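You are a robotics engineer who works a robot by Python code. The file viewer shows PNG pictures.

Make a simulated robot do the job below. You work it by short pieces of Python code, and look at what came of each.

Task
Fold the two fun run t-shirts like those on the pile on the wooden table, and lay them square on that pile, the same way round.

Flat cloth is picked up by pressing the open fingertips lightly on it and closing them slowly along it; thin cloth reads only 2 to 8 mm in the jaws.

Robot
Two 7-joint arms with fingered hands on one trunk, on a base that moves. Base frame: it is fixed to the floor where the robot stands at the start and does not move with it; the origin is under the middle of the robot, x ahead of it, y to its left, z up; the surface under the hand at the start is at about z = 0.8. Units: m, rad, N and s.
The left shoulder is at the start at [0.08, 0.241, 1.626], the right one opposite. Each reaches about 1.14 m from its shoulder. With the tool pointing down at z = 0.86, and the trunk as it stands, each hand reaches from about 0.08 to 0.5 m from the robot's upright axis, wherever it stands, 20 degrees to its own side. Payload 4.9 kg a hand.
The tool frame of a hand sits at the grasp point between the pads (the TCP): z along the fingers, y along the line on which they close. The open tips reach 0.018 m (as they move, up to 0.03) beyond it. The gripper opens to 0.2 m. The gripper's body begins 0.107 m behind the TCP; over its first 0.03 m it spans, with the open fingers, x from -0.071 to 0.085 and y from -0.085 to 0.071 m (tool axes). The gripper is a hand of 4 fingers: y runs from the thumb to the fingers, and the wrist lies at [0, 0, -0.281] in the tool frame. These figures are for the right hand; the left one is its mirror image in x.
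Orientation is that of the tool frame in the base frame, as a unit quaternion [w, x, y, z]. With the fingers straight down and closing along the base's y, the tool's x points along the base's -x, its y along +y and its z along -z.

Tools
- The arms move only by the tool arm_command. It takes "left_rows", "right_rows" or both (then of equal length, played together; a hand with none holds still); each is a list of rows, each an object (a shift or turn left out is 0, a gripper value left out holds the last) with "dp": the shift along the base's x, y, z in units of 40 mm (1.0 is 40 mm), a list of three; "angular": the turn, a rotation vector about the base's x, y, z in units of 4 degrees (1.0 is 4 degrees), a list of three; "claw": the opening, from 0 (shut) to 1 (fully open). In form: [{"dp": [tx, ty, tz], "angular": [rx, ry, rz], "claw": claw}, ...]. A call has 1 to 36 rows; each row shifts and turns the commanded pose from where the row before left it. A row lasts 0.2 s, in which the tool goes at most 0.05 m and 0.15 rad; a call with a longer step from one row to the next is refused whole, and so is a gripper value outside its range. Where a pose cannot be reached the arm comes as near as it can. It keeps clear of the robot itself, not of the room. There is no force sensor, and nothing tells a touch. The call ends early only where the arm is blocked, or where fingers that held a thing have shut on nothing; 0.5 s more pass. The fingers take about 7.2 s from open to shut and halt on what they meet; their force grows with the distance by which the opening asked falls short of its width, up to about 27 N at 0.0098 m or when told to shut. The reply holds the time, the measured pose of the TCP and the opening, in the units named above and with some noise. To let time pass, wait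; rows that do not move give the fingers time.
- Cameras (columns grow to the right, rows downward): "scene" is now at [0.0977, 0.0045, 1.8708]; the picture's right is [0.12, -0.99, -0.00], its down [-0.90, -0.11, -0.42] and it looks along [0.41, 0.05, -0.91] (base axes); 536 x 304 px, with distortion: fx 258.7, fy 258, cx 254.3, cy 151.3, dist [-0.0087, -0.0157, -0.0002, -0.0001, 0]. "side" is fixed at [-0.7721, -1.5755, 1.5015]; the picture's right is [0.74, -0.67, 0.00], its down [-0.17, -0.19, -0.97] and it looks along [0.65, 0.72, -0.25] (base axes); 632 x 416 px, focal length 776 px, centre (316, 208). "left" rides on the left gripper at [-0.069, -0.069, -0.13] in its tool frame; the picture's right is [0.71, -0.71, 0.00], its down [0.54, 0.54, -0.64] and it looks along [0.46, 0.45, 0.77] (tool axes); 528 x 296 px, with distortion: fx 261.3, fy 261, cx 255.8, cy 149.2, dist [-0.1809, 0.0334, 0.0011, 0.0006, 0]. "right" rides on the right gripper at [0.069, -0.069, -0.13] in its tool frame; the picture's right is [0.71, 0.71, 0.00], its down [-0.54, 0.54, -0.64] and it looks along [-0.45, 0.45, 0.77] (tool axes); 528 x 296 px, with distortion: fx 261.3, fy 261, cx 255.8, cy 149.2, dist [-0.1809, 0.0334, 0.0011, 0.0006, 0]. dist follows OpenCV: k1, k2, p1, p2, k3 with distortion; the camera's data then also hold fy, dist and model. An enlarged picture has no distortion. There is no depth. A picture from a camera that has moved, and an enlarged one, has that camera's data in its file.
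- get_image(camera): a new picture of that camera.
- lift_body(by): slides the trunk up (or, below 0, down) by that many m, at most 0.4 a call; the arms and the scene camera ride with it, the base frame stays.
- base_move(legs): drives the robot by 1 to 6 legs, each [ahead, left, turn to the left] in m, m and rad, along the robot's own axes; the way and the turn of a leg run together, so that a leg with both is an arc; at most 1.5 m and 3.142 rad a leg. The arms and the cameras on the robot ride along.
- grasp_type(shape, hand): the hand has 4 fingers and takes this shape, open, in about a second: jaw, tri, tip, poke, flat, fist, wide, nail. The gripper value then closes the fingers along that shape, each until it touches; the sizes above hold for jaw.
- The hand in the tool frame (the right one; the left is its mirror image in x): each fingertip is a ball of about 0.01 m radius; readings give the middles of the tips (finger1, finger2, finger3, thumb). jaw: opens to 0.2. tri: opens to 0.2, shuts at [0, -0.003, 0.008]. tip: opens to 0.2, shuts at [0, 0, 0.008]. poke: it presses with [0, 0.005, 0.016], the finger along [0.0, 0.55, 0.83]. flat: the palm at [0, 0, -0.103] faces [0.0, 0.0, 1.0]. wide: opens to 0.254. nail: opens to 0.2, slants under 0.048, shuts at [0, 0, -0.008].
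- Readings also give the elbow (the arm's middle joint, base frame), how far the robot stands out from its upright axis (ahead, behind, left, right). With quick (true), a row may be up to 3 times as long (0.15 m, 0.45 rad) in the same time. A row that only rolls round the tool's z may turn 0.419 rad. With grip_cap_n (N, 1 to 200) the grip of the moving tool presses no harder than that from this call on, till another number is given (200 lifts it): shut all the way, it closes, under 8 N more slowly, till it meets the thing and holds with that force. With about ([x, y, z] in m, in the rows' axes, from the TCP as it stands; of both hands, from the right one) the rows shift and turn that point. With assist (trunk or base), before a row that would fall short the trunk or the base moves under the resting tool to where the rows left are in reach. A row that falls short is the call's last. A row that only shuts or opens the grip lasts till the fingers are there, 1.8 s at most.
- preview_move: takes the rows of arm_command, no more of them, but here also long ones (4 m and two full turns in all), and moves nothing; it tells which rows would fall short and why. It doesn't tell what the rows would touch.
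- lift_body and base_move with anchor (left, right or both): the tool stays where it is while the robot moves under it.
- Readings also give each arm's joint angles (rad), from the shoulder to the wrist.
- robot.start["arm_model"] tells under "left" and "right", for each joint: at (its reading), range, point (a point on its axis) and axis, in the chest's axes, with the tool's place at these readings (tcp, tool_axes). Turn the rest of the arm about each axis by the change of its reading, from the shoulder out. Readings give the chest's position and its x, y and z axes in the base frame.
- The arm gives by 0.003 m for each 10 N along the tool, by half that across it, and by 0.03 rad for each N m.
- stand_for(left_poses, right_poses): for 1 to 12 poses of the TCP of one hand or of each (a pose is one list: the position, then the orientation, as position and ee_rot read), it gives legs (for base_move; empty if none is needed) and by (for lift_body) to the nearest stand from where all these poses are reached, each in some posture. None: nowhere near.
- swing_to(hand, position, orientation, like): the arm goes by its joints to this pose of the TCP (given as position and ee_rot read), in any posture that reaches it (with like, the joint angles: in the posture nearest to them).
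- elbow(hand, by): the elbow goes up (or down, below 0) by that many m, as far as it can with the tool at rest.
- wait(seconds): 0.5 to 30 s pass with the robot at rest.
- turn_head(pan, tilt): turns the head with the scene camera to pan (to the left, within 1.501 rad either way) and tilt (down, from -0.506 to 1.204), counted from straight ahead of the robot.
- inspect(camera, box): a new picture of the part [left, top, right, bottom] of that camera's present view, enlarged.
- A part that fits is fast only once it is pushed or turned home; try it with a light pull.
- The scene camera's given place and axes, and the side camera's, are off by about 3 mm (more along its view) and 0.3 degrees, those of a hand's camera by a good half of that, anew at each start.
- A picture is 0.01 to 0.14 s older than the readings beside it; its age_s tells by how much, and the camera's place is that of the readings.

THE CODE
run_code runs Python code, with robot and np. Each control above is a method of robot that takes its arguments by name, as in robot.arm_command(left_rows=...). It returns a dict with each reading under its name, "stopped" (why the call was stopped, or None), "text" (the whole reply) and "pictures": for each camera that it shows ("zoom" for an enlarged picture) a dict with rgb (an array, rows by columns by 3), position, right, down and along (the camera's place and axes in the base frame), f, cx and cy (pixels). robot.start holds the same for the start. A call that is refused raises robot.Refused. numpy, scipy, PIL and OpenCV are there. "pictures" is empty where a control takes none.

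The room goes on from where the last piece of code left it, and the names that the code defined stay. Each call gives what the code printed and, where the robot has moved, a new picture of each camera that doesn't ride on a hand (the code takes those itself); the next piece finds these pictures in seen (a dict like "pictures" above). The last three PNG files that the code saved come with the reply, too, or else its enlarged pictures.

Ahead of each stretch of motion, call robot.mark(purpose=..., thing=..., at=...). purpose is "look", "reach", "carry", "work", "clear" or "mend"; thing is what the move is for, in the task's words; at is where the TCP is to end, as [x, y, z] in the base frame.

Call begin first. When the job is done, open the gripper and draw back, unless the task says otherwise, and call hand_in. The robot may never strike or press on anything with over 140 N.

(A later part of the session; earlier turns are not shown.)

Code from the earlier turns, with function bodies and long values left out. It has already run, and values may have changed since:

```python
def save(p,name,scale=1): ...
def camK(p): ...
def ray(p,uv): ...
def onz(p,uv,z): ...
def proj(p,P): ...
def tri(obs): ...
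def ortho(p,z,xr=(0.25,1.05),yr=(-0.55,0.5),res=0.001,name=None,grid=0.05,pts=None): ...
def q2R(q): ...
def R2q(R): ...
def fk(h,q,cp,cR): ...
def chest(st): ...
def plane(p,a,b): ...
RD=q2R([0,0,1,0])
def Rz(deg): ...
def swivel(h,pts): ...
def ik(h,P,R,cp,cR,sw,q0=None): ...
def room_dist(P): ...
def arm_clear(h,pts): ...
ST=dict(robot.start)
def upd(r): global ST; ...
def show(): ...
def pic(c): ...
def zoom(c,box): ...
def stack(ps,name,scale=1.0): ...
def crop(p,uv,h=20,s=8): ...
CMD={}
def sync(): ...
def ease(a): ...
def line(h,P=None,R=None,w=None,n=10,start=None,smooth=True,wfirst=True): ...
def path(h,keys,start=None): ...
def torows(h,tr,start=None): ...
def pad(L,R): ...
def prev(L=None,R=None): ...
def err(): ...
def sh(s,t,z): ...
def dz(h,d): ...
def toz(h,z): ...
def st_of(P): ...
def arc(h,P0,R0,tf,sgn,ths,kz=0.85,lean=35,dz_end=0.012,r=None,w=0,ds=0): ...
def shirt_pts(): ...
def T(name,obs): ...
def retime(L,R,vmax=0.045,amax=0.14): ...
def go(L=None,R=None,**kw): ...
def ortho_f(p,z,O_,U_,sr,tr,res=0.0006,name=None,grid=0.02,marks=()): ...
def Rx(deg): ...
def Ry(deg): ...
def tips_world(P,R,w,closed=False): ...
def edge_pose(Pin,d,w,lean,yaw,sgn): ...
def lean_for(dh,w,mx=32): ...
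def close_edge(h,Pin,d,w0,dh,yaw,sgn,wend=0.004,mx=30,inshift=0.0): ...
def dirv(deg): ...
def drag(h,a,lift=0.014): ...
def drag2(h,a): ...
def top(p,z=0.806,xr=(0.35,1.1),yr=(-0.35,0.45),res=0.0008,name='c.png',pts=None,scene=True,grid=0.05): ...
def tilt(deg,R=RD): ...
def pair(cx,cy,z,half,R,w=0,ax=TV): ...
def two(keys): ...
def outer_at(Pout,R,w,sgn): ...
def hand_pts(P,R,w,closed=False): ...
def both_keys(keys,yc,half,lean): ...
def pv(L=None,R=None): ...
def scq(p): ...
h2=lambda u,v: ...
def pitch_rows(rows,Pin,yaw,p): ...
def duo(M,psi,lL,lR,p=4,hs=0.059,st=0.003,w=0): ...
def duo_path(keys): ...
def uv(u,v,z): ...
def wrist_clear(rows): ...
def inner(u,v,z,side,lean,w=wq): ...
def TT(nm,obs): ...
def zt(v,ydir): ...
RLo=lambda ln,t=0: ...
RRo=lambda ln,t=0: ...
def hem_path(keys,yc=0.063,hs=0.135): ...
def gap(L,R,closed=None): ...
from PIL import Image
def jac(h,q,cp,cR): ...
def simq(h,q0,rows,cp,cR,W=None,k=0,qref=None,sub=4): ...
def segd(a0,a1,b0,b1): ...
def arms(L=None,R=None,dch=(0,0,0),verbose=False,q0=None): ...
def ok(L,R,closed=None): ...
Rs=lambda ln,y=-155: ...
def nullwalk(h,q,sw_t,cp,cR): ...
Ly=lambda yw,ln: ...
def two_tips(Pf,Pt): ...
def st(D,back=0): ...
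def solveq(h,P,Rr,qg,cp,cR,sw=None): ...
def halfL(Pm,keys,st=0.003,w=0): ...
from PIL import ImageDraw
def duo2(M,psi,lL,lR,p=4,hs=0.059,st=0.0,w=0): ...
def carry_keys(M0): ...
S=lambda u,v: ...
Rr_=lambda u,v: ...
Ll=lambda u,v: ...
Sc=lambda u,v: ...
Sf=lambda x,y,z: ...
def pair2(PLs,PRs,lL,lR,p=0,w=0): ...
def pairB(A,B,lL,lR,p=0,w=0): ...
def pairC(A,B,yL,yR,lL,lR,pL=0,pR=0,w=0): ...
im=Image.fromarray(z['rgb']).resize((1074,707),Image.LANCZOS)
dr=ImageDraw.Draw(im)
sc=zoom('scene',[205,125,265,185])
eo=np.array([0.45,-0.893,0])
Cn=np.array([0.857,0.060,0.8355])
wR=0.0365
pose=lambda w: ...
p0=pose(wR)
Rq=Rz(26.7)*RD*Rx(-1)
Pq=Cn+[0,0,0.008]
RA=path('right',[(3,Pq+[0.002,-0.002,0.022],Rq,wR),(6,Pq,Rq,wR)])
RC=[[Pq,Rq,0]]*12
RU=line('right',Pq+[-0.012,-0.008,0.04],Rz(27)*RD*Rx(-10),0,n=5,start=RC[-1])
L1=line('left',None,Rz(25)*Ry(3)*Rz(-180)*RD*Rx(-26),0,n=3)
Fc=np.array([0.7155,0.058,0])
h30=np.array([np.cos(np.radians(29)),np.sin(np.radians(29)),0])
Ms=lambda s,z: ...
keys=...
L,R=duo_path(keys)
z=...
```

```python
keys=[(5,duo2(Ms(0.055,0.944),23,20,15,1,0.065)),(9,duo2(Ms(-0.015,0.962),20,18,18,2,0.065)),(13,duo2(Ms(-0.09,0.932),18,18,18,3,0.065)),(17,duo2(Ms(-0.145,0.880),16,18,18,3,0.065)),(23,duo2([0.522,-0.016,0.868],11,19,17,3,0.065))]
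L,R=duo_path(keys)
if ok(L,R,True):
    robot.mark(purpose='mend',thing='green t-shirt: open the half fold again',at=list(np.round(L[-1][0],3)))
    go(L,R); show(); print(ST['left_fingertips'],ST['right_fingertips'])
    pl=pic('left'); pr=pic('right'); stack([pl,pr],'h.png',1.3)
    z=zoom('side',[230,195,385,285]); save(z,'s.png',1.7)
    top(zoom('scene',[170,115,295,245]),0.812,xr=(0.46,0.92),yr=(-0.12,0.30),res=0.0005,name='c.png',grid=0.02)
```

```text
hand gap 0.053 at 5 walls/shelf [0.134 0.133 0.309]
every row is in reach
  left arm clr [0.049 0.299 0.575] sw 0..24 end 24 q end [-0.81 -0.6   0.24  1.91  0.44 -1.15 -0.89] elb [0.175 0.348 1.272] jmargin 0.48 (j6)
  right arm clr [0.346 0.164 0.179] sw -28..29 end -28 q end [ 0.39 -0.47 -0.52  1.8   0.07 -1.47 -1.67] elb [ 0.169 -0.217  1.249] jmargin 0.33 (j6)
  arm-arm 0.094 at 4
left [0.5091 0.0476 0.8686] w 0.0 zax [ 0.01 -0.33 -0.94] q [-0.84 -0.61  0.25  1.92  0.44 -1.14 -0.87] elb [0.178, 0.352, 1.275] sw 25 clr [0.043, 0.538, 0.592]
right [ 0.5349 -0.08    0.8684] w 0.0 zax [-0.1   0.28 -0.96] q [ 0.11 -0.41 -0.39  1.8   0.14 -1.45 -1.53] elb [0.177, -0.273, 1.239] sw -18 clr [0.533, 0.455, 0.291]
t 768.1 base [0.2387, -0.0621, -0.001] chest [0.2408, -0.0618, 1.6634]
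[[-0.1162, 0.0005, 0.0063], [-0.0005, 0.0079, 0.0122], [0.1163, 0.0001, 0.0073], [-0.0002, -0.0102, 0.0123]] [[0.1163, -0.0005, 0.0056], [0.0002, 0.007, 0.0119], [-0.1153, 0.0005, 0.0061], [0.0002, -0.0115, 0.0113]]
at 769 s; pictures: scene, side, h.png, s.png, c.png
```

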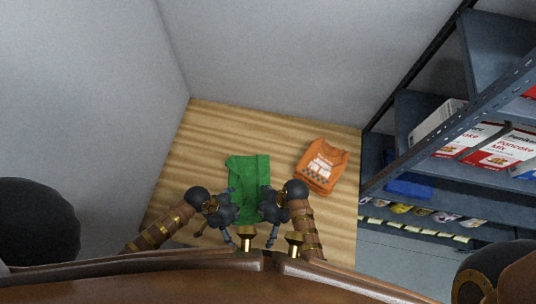

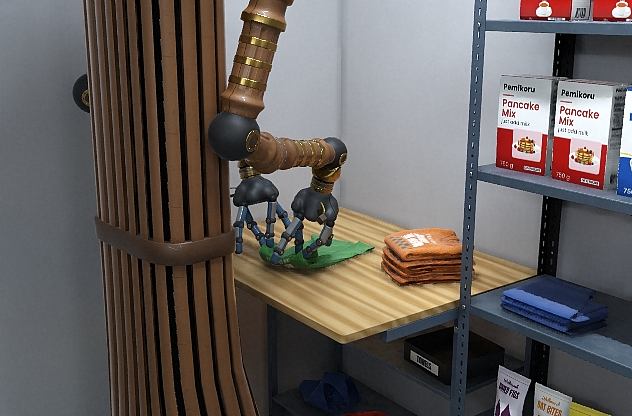

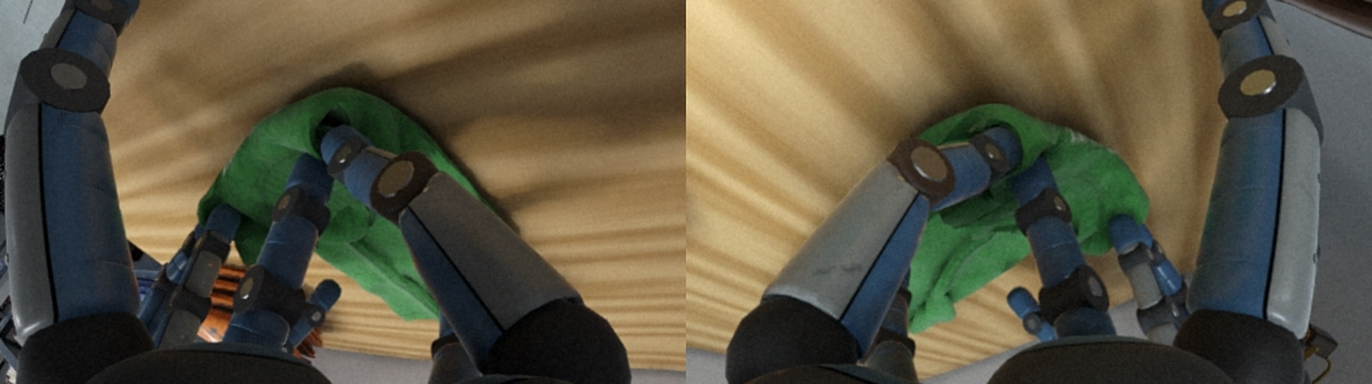

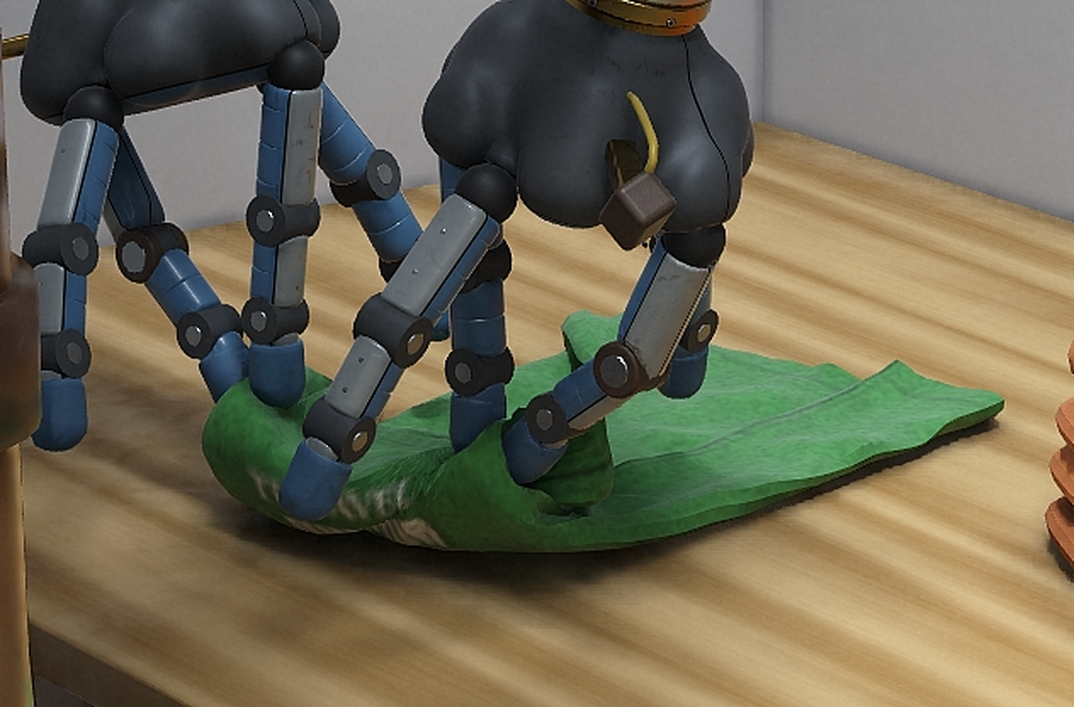

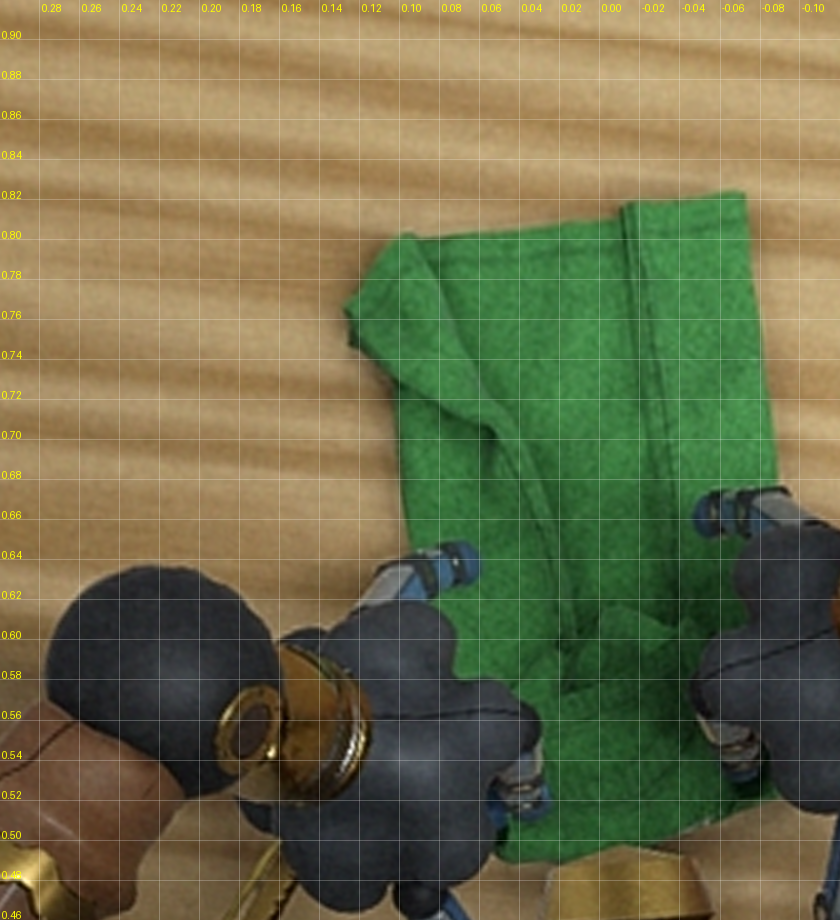

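```python
sc=zoom('scene',[218,148,254,184]); top(sc,0.818,xr=(0.68,0.83),yr=(0.0,0.15),res=0.0002,name='c.png',grid=0.01)
z=zoom('side',[295,228,345,261]); save(z,'s.png',1.5)
zl=zoom('left',[150,50,400,260]); save(zl,'h.png',2)
```

```text
at 769 s; pictures: c.png, s.png, h.png
```

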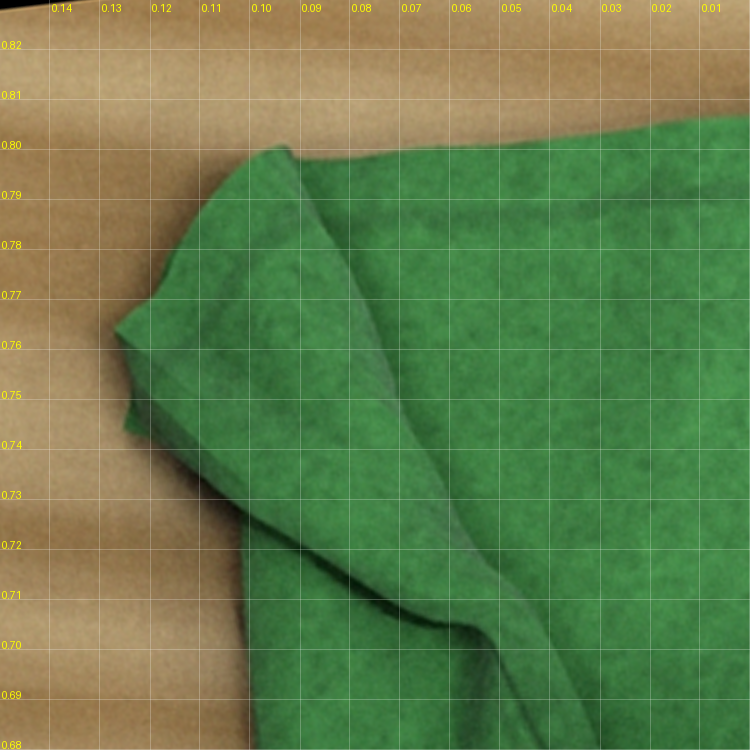

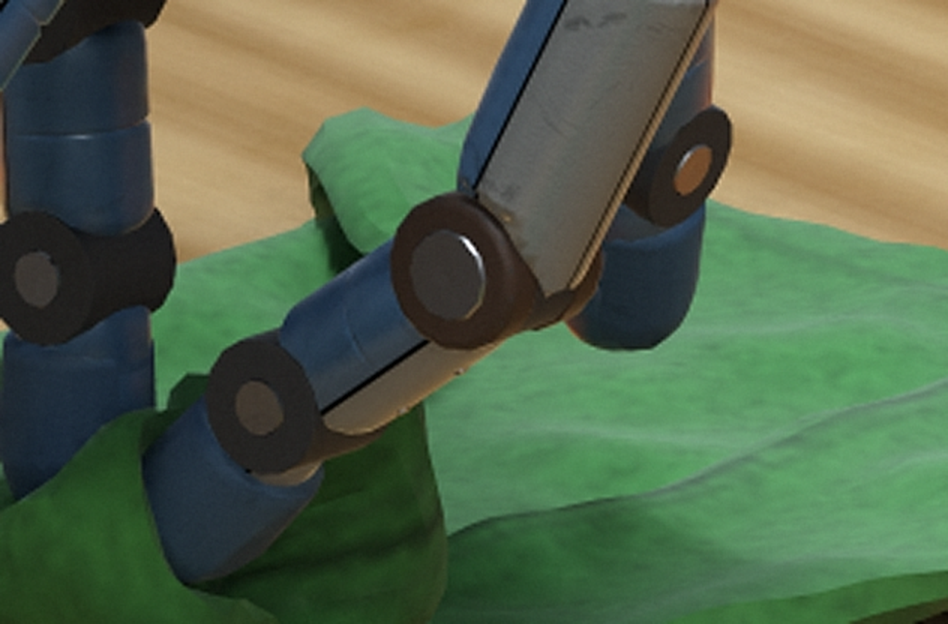

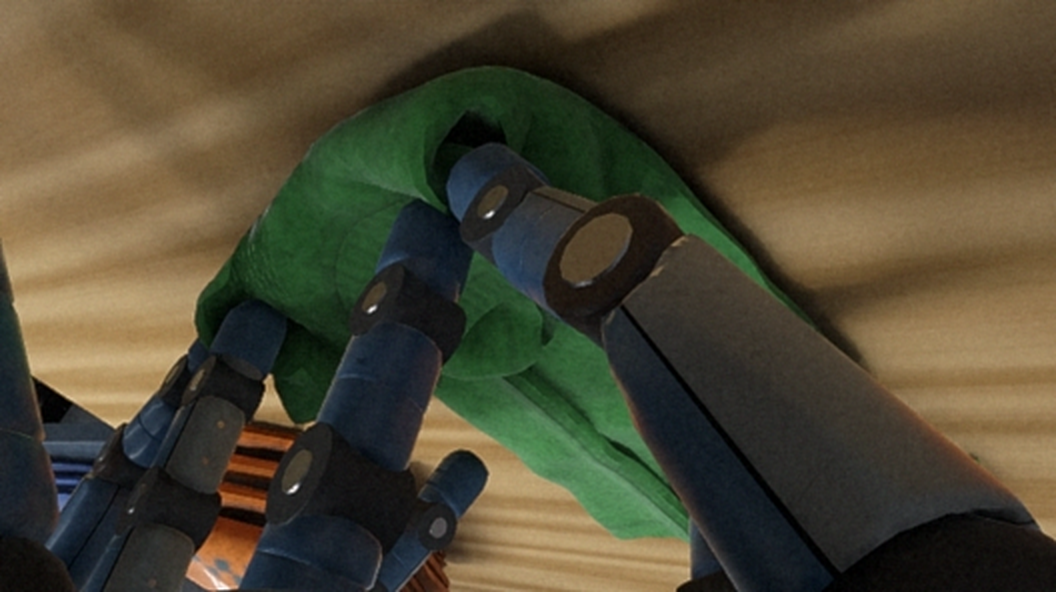

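```python
PL,RL_,_=CMD['left']; PR,RR_,_=CMD['right']
L=line('left',PL+[-0.002,0.002,-0.014],RL_,0,n=3)
L+=line('left',L[-1][0]+[-0.002,0.014,0.003],RL_,0.034,n=6,start=L[-1],smooth=False)
eo=np.array([-0.877,0.48,0]); PiL=np.array([0.763,0.098,0.8215]); wL=0.034; dhL=0.002
Pp,Rp=edge_pose(PiL,eo,wL,lean_for(dhL,wL),-118.7,-1); print(tips_world(Pp,Rp,wL).round(4))
L+=path('left',[(3,L[-1][0]+[0.008,0.008,0.04],RL_,wL),(9,[0.65,0.115,0.905],Rz(-140)*RD*Rx(-8),wL),(14,Pp+[0,0,0.045],Rp,wL)],start=L[-1])
R=line('right',PR+[0,0,-0.008],RR_,0,n=3)
if ok(L,R,None):
    robot.mark(purpose='mend',thing='green t-shirt: dog-eared hem corner',at=list(np.round(Pp,3)))
    go(L,R); show()
    pl=pic('left'); save(pl,'h.png',2)
    z=zoom('side',[230,195,385,285]); save(z,'s.png',1.7)
    top(pl,0.82,xr=(0.68,0.83),yr=(0.02,0.17),res=0.0002,name='a.png',scene=False,grid=0.01)
```

```text
[[ 0.8088  0.2394  0.8415]
 [ 0.6685 -0.0167  0.8415]
 [ 0.763   0.098   0.8215]
 [ 0.7157  0.1239  0.8195]]
hand gap 0.034 at 21 walls/shelf [0.157 0.279 0.323]
every row is in reach
  left arm clr [0.032 0.308 0.546] sw 3..31 end 3 q end [-0.68 -0.08  0.48  1.6   0.05 -1.49 -0.3 ] elb [0.327 0.196 1.215] jmargin 0.51 (j2)
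  right arm clr [0.534 0.449 0.288] sw -18..-18 end -18 q end [ 0.11 -0.4  -0.39  1.77  0.16 -1.44 -1.53] elb [ 0.179 -0.27   1.237] jmargin 0.55 (j6)
  arm-arm 0.097 at 0
at 769 s; pictures: scene, side
```

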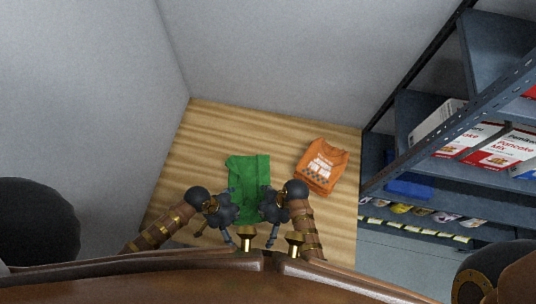

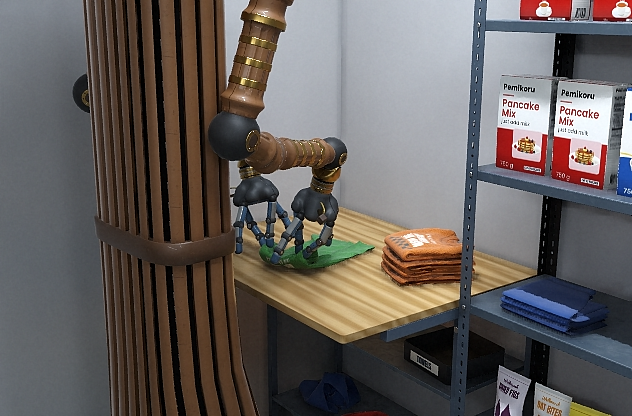

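```python
robot.mark(purpose='mend',thing='green t-shirt: dog-eared hem corner',at=list(np.round(Pp,3)))
upd(robot.elbow(hand='left',by=-0.025)); sync(); CMD['left'][2]=0; CMD['right'][2]=0; show()
if ok(L,R,None):
    go(L,R); show()
    pl=pic('left'); save(pl,'h.png',2)
    z=zoom('side',[230,195,385,285]); save(z,'s.png',1.7)
    top(pl,0.82,xr=(0.68,0.83),yr=(0.02,0.17),res=0.0002,name='a.png',scene=False,grid=0.01)
```

```text
left [0.5089 0.0471 0.8686] w 0.0 zax [ 0.01 -0.33 -0.94] q [-0.34 -0.57  0.06  1.92  0.36 -1.25 -1.17] elb [0.127, 0.25, 1.265] sw 5 clr [0.15, 0.538, 0.592]
right [ 0.5344 -0.0807  0.8682] w 0.0 zax [-0.1   0.28 -0.96] q [ 0.11 -0.41 -0.39  1.8   0.14 -1.45 -1.53] elb [0.177, -0.273, 1.239] sw -18 clr [0.534, 0.455, 0.291]
t 771.0 base [0.2387, -0.0621, -0.001] chest [0.2403, -0.0626, 1.6635]
hand gap 0.034 at 21 walls/shelf [0.157 0.279 0.323]
every row is in reach
  left arm clr [0.146 0.308 0.546] sw 0..10 end 0 q end [-0.19 -0.07  0.04  1.59  0.01 -1.49 -0.35] elb [0.324 0.18  1.214] jmargin 0.51 (j6)
  right arm clr [0.534 0.449 0.288] sw -18..-18 end -18 q end [ 0.11 -0.4  -0.39  1.77  0.16 -1.44 -1.53] elb [ 0.18  -0.27   1.237] jmargin 0.55 (j6)
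  arm-arm 0.097 at 0
left [0.7394 0.1108 0.8741] w 0.0336 zax [ 0.03 -0.02 -1.  ] q [-0.19 -0.09  0.04  1.61  0.01 -1.49 -0.35] elb [0.323, 0.179, 1.215] sw 0 clr [0.194, 0.312, 0.547]
right [ 0.5349 -0.0797  0.8599] w 0.0 zax [-0.11  0.28 -0.95] q [ 0.11 -0.4  -0.39  1.78  0.15 -1.44 -1.52] elb [0.18, -0.272, 1.238] sw -18 clr [0.532, 0.452, 0.291]
t 776.1 base [0.2387, -0.0621, -0.001] chest [0.2422, -0.0626, 1.6636]
at 776 s; pictures: scene, side, h.png, s.png, a.png
```

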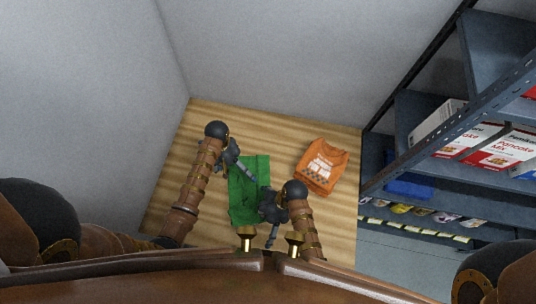

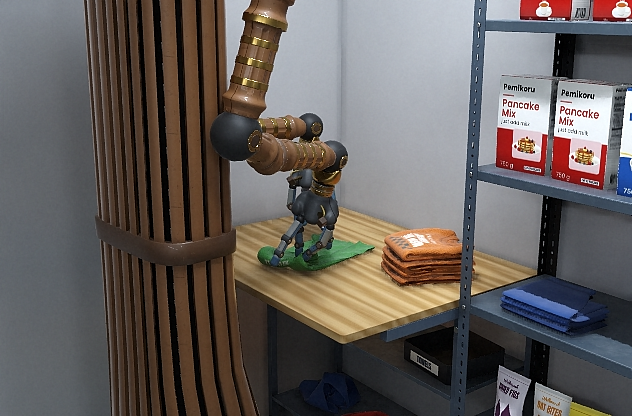

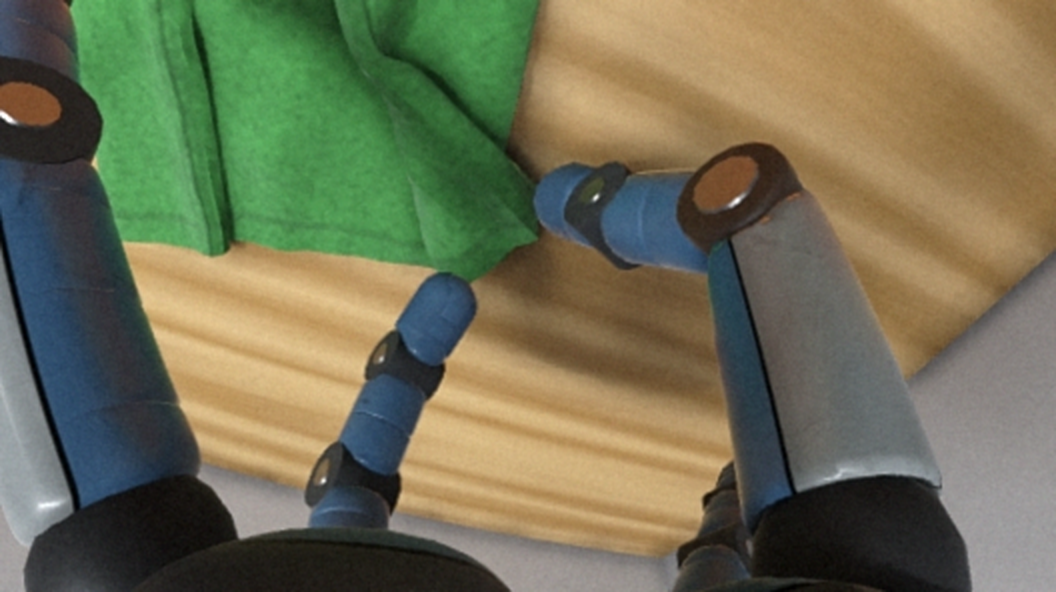

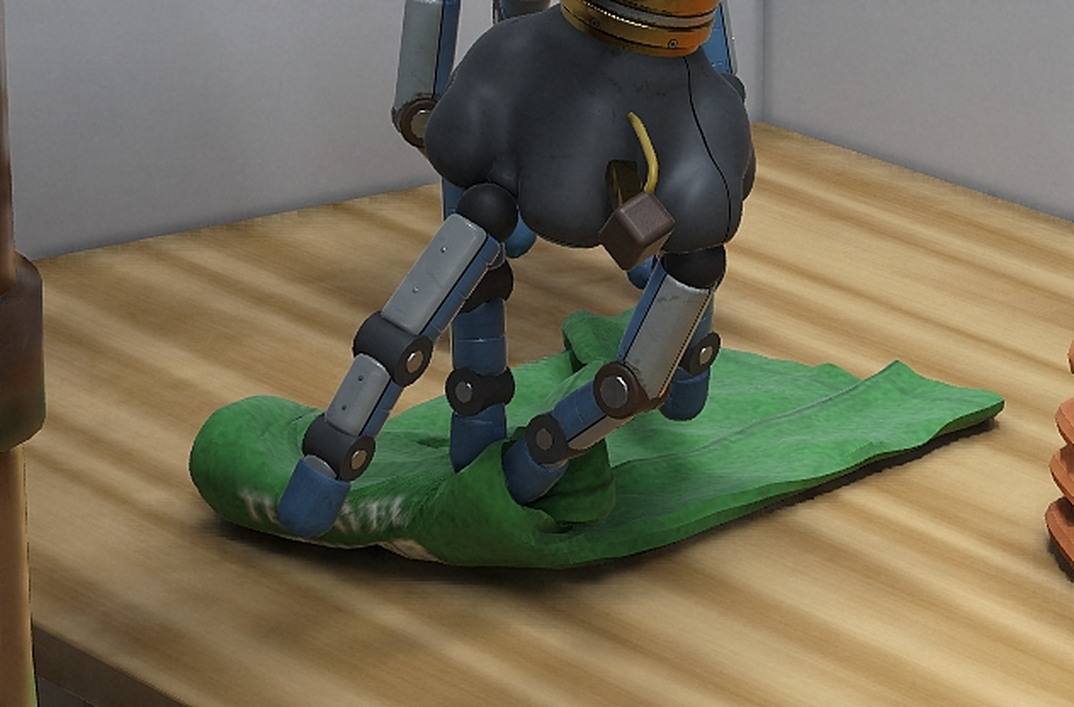

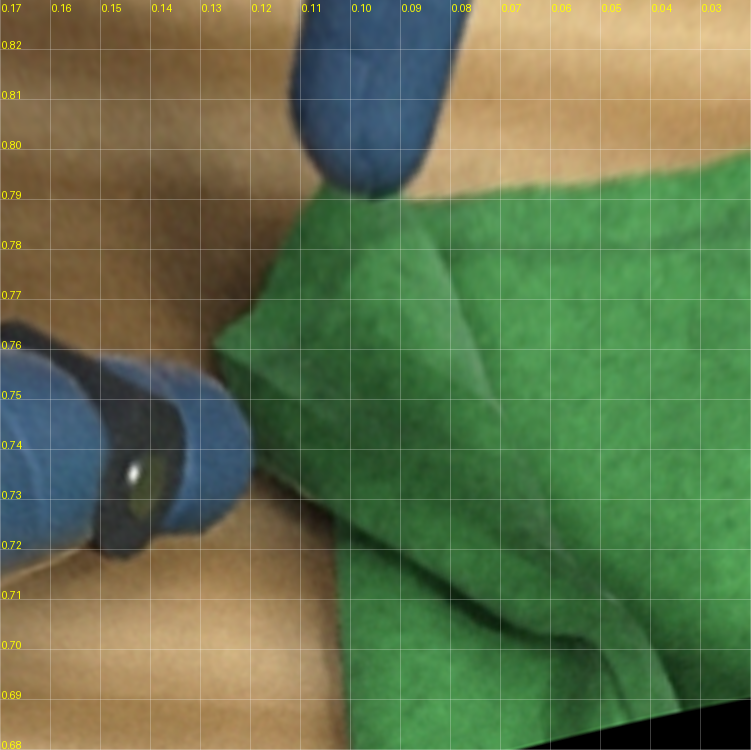

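```python
PiL=np.array([0.761,0.099,0.8212]); dhL=0.0035
Pp,Rp=edge_pose(PiL,eo,wL,lean_for(dhL,wL),-118.7,-1)
LA=line('left',Pp,Rp,wL,n=6)
LC=close_edge('left',PiL,eo,wL,dhL,-118.7,-1,mx=8)
LU=line('left',LC[-1][0]+[0.006,-0.012,0.026],Rz(-128)*RD,0,n=4,start=LC[-1])
gap(LA,None,None)
if ok(LA+LC+LU,None,None):
    go(LA+[LA[-1]]+LC+[LC[-1]]*2+LU,None); print(ST['left_fingertips'])
    pl=pic('left'); save(pl,'h.png',2)
    z=zoom('side',[270,200,385,275]); save(z,'s.png',1.5)
```

```text
hand gap 0.021 at 3 walls/shelf [0.155 0.279 0.323]
hand gap 0.018 at 17 walls/shelf [0.155 0.24  0.323]
every row is in reach
  left arm clr [0.194 0.28  0.526] sw -0..0 end -0 q end [-0.22 -0.    0.02  1.47 -0.   -1.47 -0.47] elb [0.357 0.172 1.216] jmargin 0.53 (j6)
  right arm clr [0.534 0.449 0.288] sw -18..-18 end -18 q end [ 0.11 -0.4  -0.39  1.77  0.15 -1.44 -1.53] elb [ 0.18  -0.271  1.237] jmargin 0.57 (j6)
  arm-arm 0.163 at 18
[[-0.1159, -0.0001, 0.0069], [-0.0003, 0.0063, 0.0113], [0.1164, -0.0003, 0.0074], [-0.0003, -0.0106, 0.013]]
at 782 s; pictures: scene, side, h.png, s.png
```

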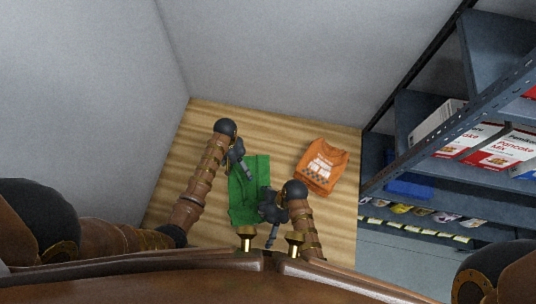

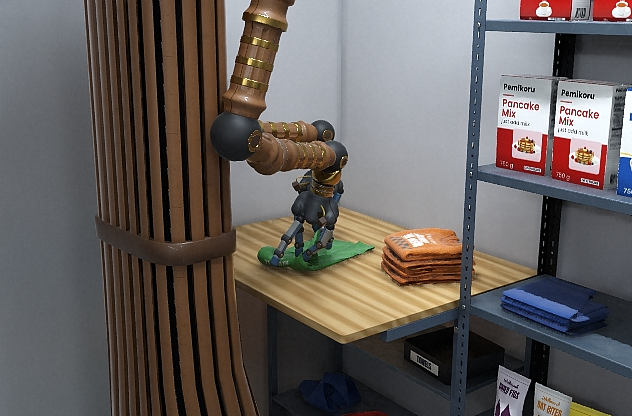

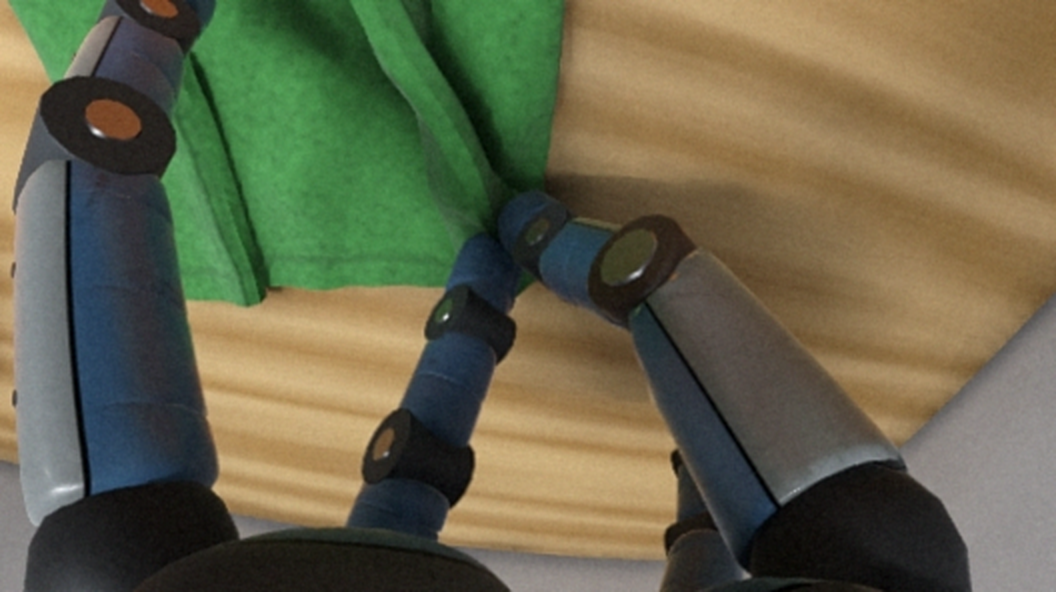

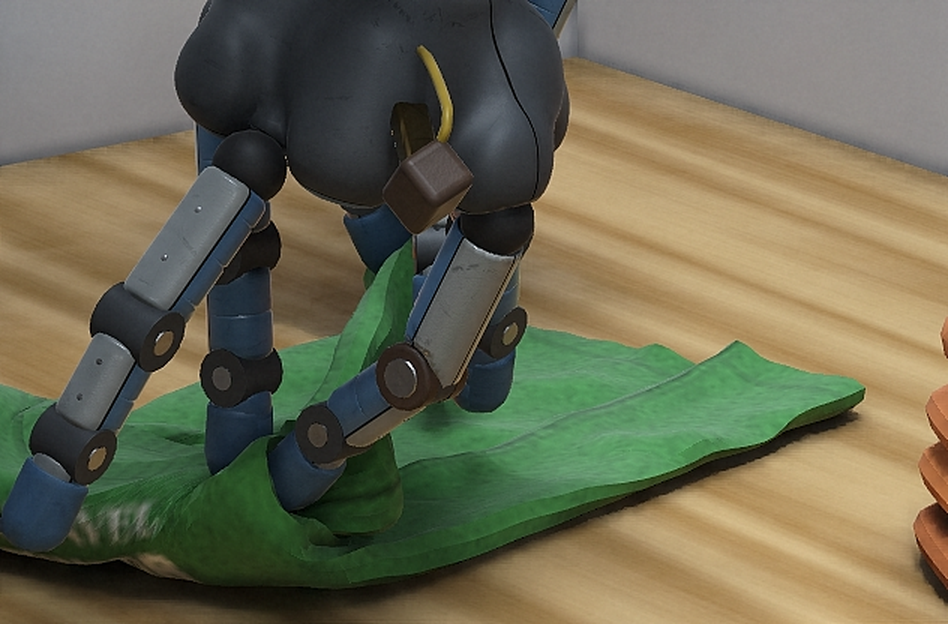

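```python
L=path('left',[(4,[0.773,0.068,0.853],Rz(-152)*RD*Rx(3),0),(8,[0.779,0.050,0.835],Rz(-172)*RD*Rx(10),0)])
e=L[-1]; L+=[[e[0],e[1],0.022]]*4
L+=path('left',[(3,e[0]+[0.002,-0.02,0.001],e[1],0.022),(7,e[0]+[-0.01,0.0,0.06],Rz(-172)*RD*Rx(-3),0.03)],start=L[-1])
if ok(L,None,None):
    robot.mark(purpose='mend',thing='green t-shirt: lay the hem flap back in place',at=[0.779,0.05,0.835])
    go(L,None); show()
    pl=pic('left'); save(pl,'h.png',2)
    z=zoom('side',[230,195,385,285]); save(z,'s.png',1.7)
    top(zoom('scene',[200,135,295,245]),0.815,xr=(0.44,0.86),yr=(-0.12,0.18),res=0.0005,name='c.png',grid=0.02)
```

```text
hand gap 0.040 at 14 walls/shelf [0.216 0.146 0.323]
every row is in reach
  left arm clr [0.194 0.238 0.417] sw -0..1 end -0 q end [-0.22  0.02 -0.03  1.54  0.05 -1.55 -1.18] elb [0.367 0.167 1.218] jmargin 0.46 (j6)
  right arm clr [0.534 0.449 0.288] sw -18..-18 end -18 q end [ 0.11 -0.4  -0.39  1.77  0.15 -1.44 -1.53] elb [ 0.18  -0.271  1.237] jmargin 0.57 (j6)
  arm-arm 0.098 at 14
left [0.7701 0.0498 0.8947] w 0.0294 zax [ 0.01 -0.05 -1.  ] q [-0.22  0.01 -0.03  1.56  0.05 -1.55 -1.18] elb [0.366, 0.166, 1.217] sw -0 clr [0.194, 0.27, 0.499]
right [ 0.535  -0.0798  0.8599] w 0.0 zax [-0.11  0.28 -0.95] q [ 0.11 -0.4  -0.39  1.78  0.15 -1.44 -1.52] elb [0.18, -0.272, 1.238] sw -18 clr [0.532, 0.452, 0.291]
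t 789.4 base [0.2387, -0.0621, -0.001] chest [0.2425, -0.0628, 1.6636]
at 790 s; pictures: scene, side, h.png, s.png, c.png
```

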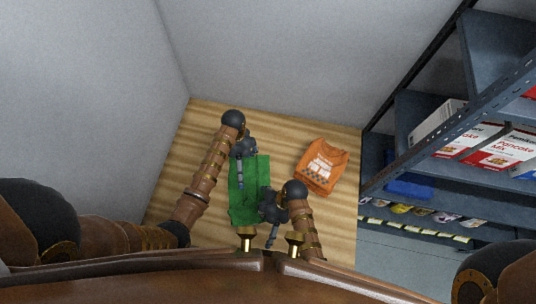

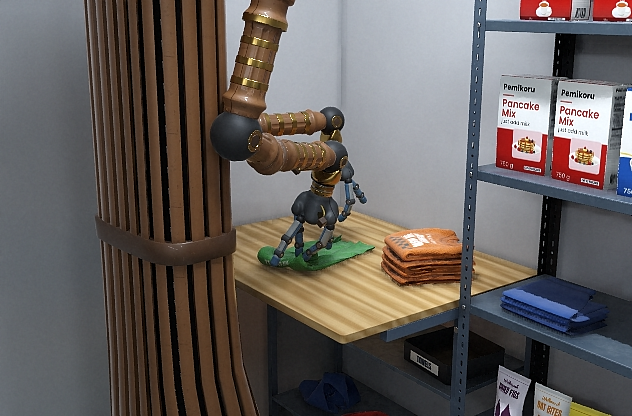

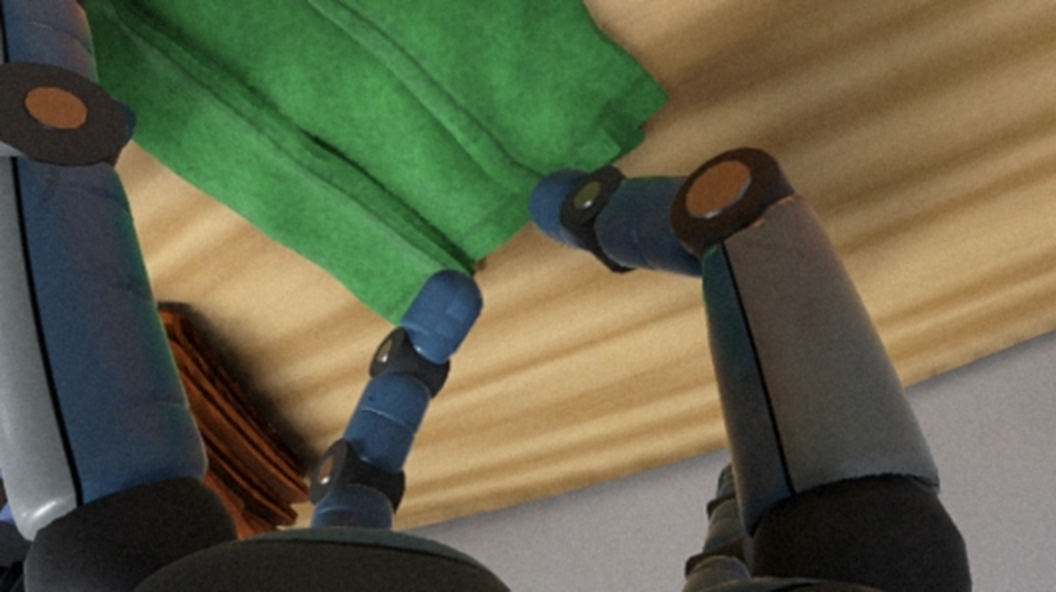

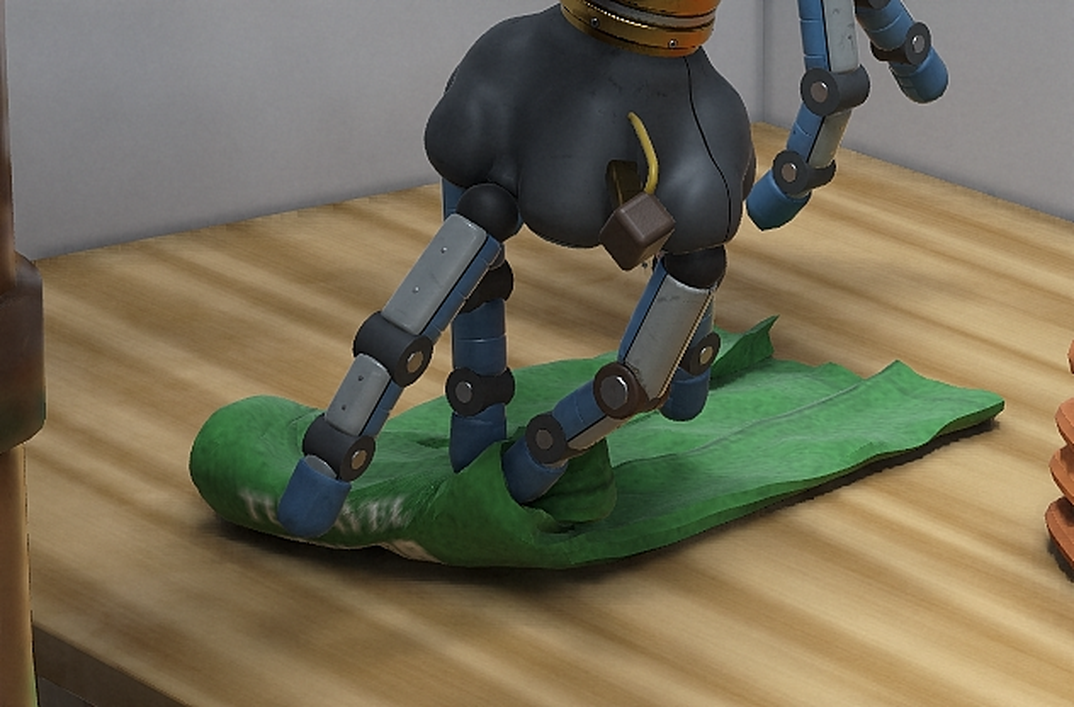

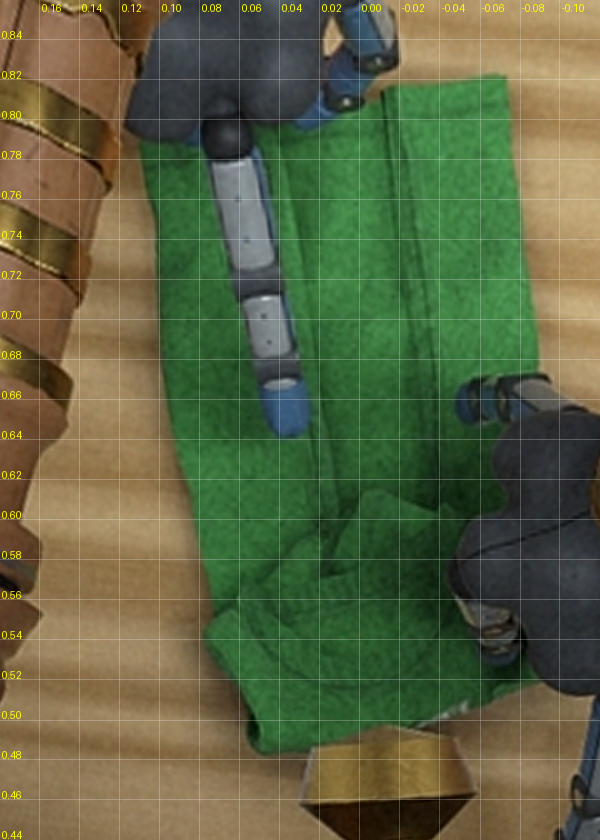

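```python
L=path('left',[(5,[0.66,0.085,0.915],Rz(-168)*RD*Rx(-8),0.036),(11,[0.525,0.072,0.90],Rz(-165)*RD*Rx(-10),0.036)])
if ok(L,None,None):
    robot.mark(purpose='reach',thing='green t-shirt: left shoulder',at=[0.515,0.06,0.845])
    go(L,None); show()
    pl=pic('left'); pr=pic('right'); 
    Image.fromarray(np.vstack([pl['rgb'],pr['rgb']])).resize((1056,1184),Image.LANCZOS).save('h.png')
    z=zoom('side',[240,225,320,280]); save(z,'s.png',1.5)
    top(pl,0.835,xr=(0.46,0.66),yr=(-0.08,0.12),res=0.00025,name='a.png',scene=False,grid=0.01)
```

```text
hand gap 0.059 at 10 walls/shelf [0.254 0.168 0.323]
every row is in reach
  left arm clr [0.19  0.275 0.503] sw -5..0 end -5 q end [-0.17 -0.56 -0.06  2.02  0.12 -1.38 -1.1 ] elb [0.117 0.213 1.262] jmargin 0.44 (j6)
  right arm clr [0.534 0.449 0.288] sw -18..-18 end -18 q end [ 0.11 -0.4  -0.39  1.77  0.15 -1.44 -1.53] elb [ 0.18  -0.271  1.237] jmargin 0.57 (j6)
  arm-arm 0.101 at 10
left [0.5251 0.0725 0.9005] w 0.0352 zax [ 0.05 -0.16 -0.99] q [-0.18 -0.57 -0.05  2.03  0.12 -1.37 -1.1 ] elb [0.116, 0.213, 1.265] sw -5 clr [0.187, 0.531, 0.571]
right [ 0.5346 -0.0797  0.86  ] w 0.0 zax [-0.11  0.28 -0.95] q [ 0.11 -0.4  -0.39  1.78  0.15 -1.44 -1.52] elb [0.181, -0.272, 1.237] sw -18 clr [0.532, 0.452, 0.291]
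t 792.8 base [0.2387, -0.0621, -0.001] chest [0.2404, -0.0624, 1.6636]
at 793 s; pictures: scene, side, h.png, s.png, a.png
```

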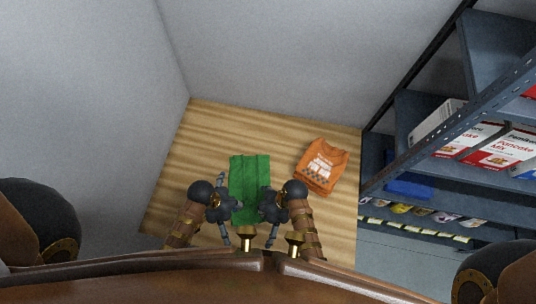

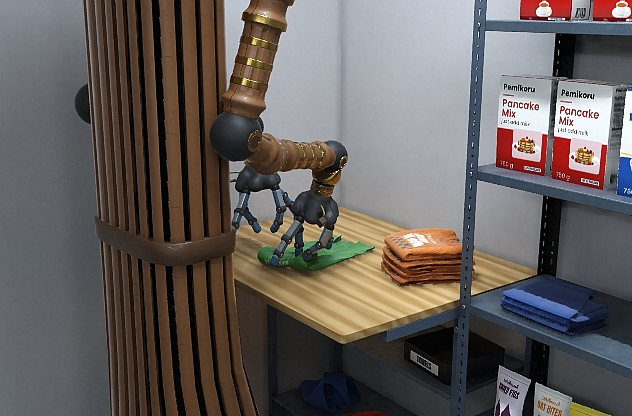

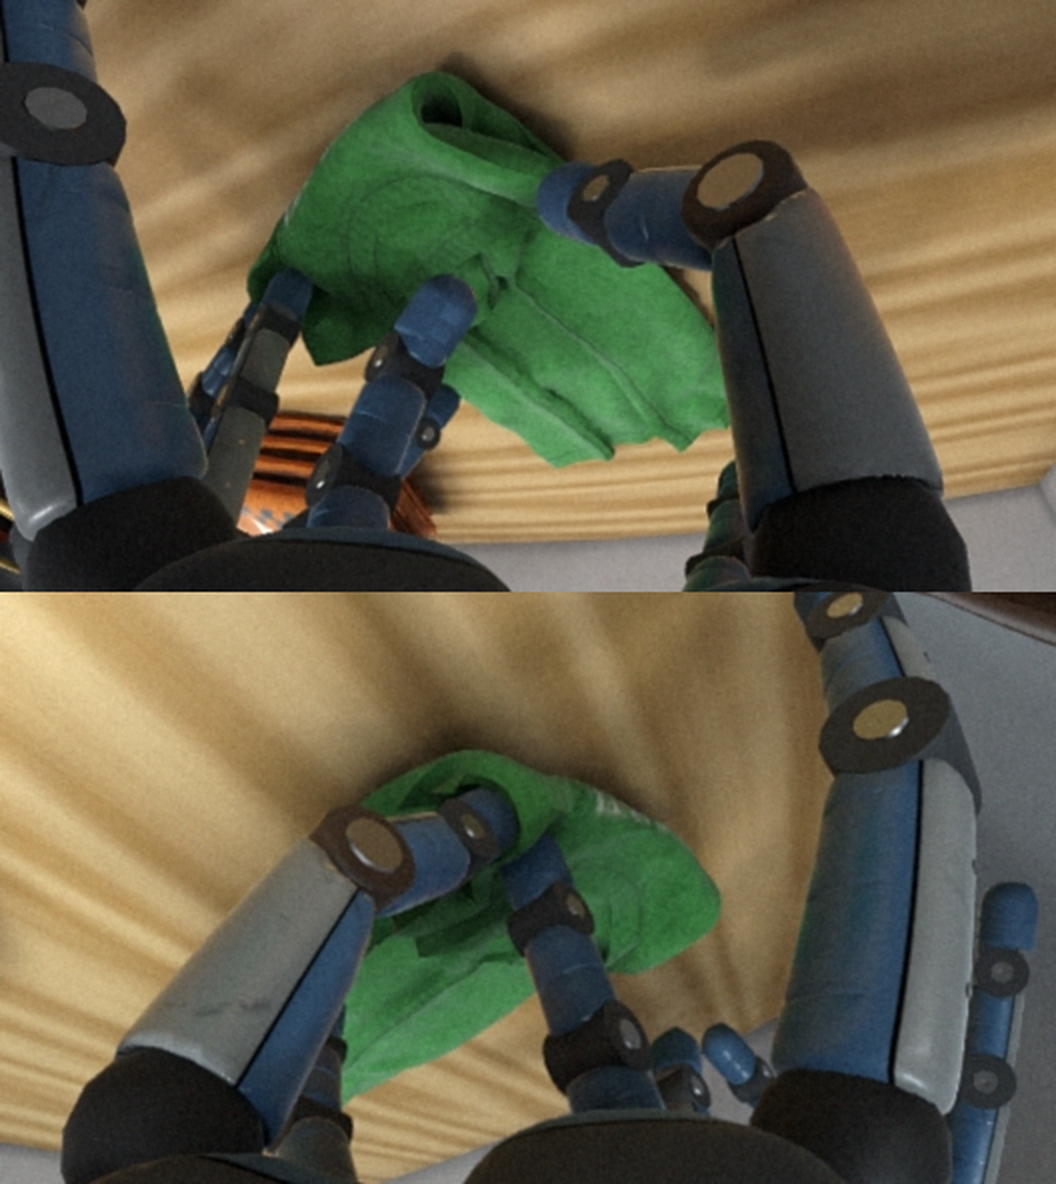

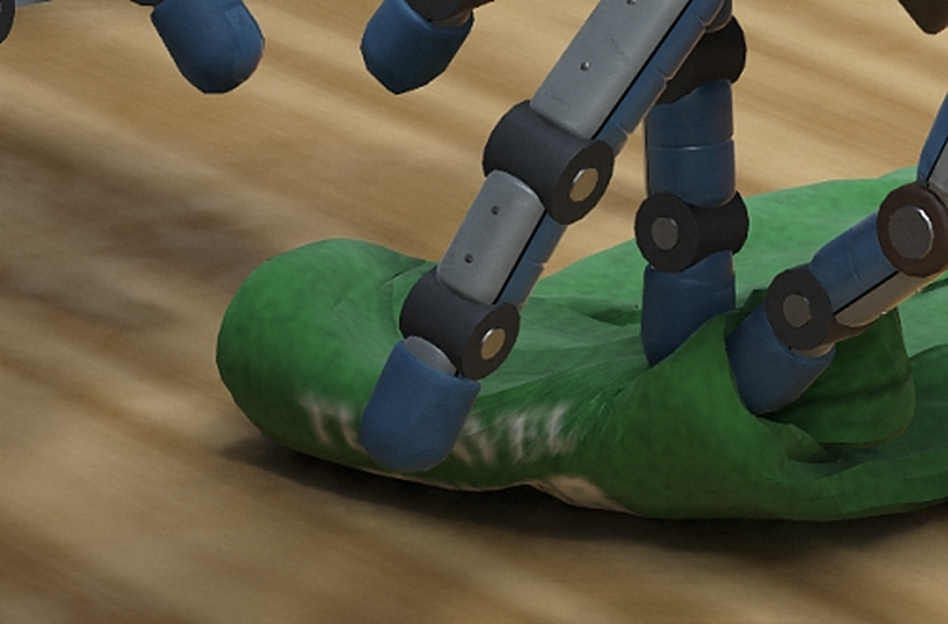

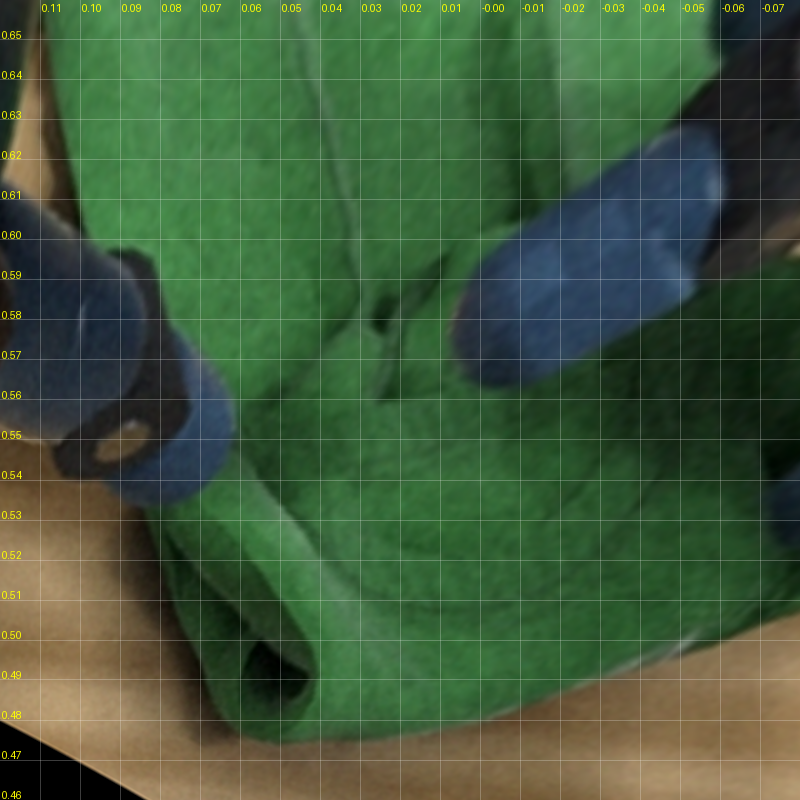

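```python
yw=15; e2l=np.array([-np.sin(np.radians(yw)),np.cos(np.radians(yw)),0]); wL=0.0352; dhL=0.003
PiL=np.array([0.516,0.029,0.835])
Pp,Rp=edge_pose(PiL,e2l,wL,lean_for(dhL,wL),yw-180,-1); print(tips_world(Pp,Rp,wL).round(4))
LA=path('left',[(3,Pp+[0.002,0.004,0.03],Rp,0.036),(7,Pp,Rp,0.036)])
LC=close_edge('left',PiL,e2l,wL,dhL,yw-180,-1,mx=10)
LU=line('left',[0.514,0.046,0.878],Rz(12-180)*RD*Rx(-17),0,n=5,start=LC[-1])
R=[CMD['right']]*(len(LA)+len(LC)+3)+line('right',CMD['right'][0]+[0.004,0,0.018],None,0,n=5)
L=LA+[LA[-1]]+LC+[LC[-1]]*2+LU
if ok(L,R,None):
    go(L,R); print(ST['left_fingertips'],ST['right_fingertips']); show()
    pl=pic('left'); save(pl,'h.png',2)
    z=zoom('side',[235,205,345,280]); save(z,'s.png',1.5)
    top(zoom('scene',[200,135,295,245]),0.812,xr=(0.44,0.86),yr=(-0.12,0.18),res=0.0005,name='c.png',grid=0.02)
```

```text
[[0.6496 0.0945 0.8545]
 [0.3675 0.0189 0.8545]
 [0.516  0.029  0.835 ]
 [0.5017 0.0822 0.832 ]]
hand gap 0.031 at 12 walls/shelf [0.282 0.411 0.322]
every row is in reach
  left arm clr [0.181 0.526 0.522] sw -12..-3 end -3 q end [-0.21 -0.58 -0.03  1.95  0.26 -1.26 -1.19] elb [0.111 0.222 1.265] jmargin 0.56 (j4)
  right arm clr [0.534 0.445 0.287] sw -18..-17 end -17 q end [ 0.11 -0.4  -0.39  1.82  0.15 -1.48 -1.52] elb [ 0.179 -0.27   1.237] jmargin 0.52 (j6)
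  arm-arm 0.062 at 12
[[-0.1148, -0.0001, 0.0063], [0.0008, 0.0058, 0.0107], [0.1167, -0.0006, 0.0064], [-0.0001, -0.0118, 0.0116]] [[0.1163, -0.0005, 0.0056], [0.0, 0.0097, 0.0117], [-0.1153, 0.0005, 0.0061], [-0.0003, -0.0113, 0.0098]]
left [0.5143 0.0464 0.878 ] w 0.0 zax [ 0.06 -0.28 -0.96] q [-0.2  -0.59 -0.04  1.96  0.26 -1.25 -1.2 ] elb [0.111, 0.219, 1.268] sw -3 clr [0.181, 0.546, 0.582]
right [ 0.5387 -0.0791  0.8774] w 0.0 zax [-0.11  0.28 -0.95] q [ 0.11 -0.4  -0.39  1.82  0.15 -1.48 -1.51] elb [0.181, -0.273, 1.237] sw -18 clr [0.532, 0.448, 0.29]
t 799.1 base [0.2387, -0.0621, -0.001] chest [0.2403, -0.0624, 1.6634]
at 801 s; pictures: scene, side, h.png, s.png, c.png
```

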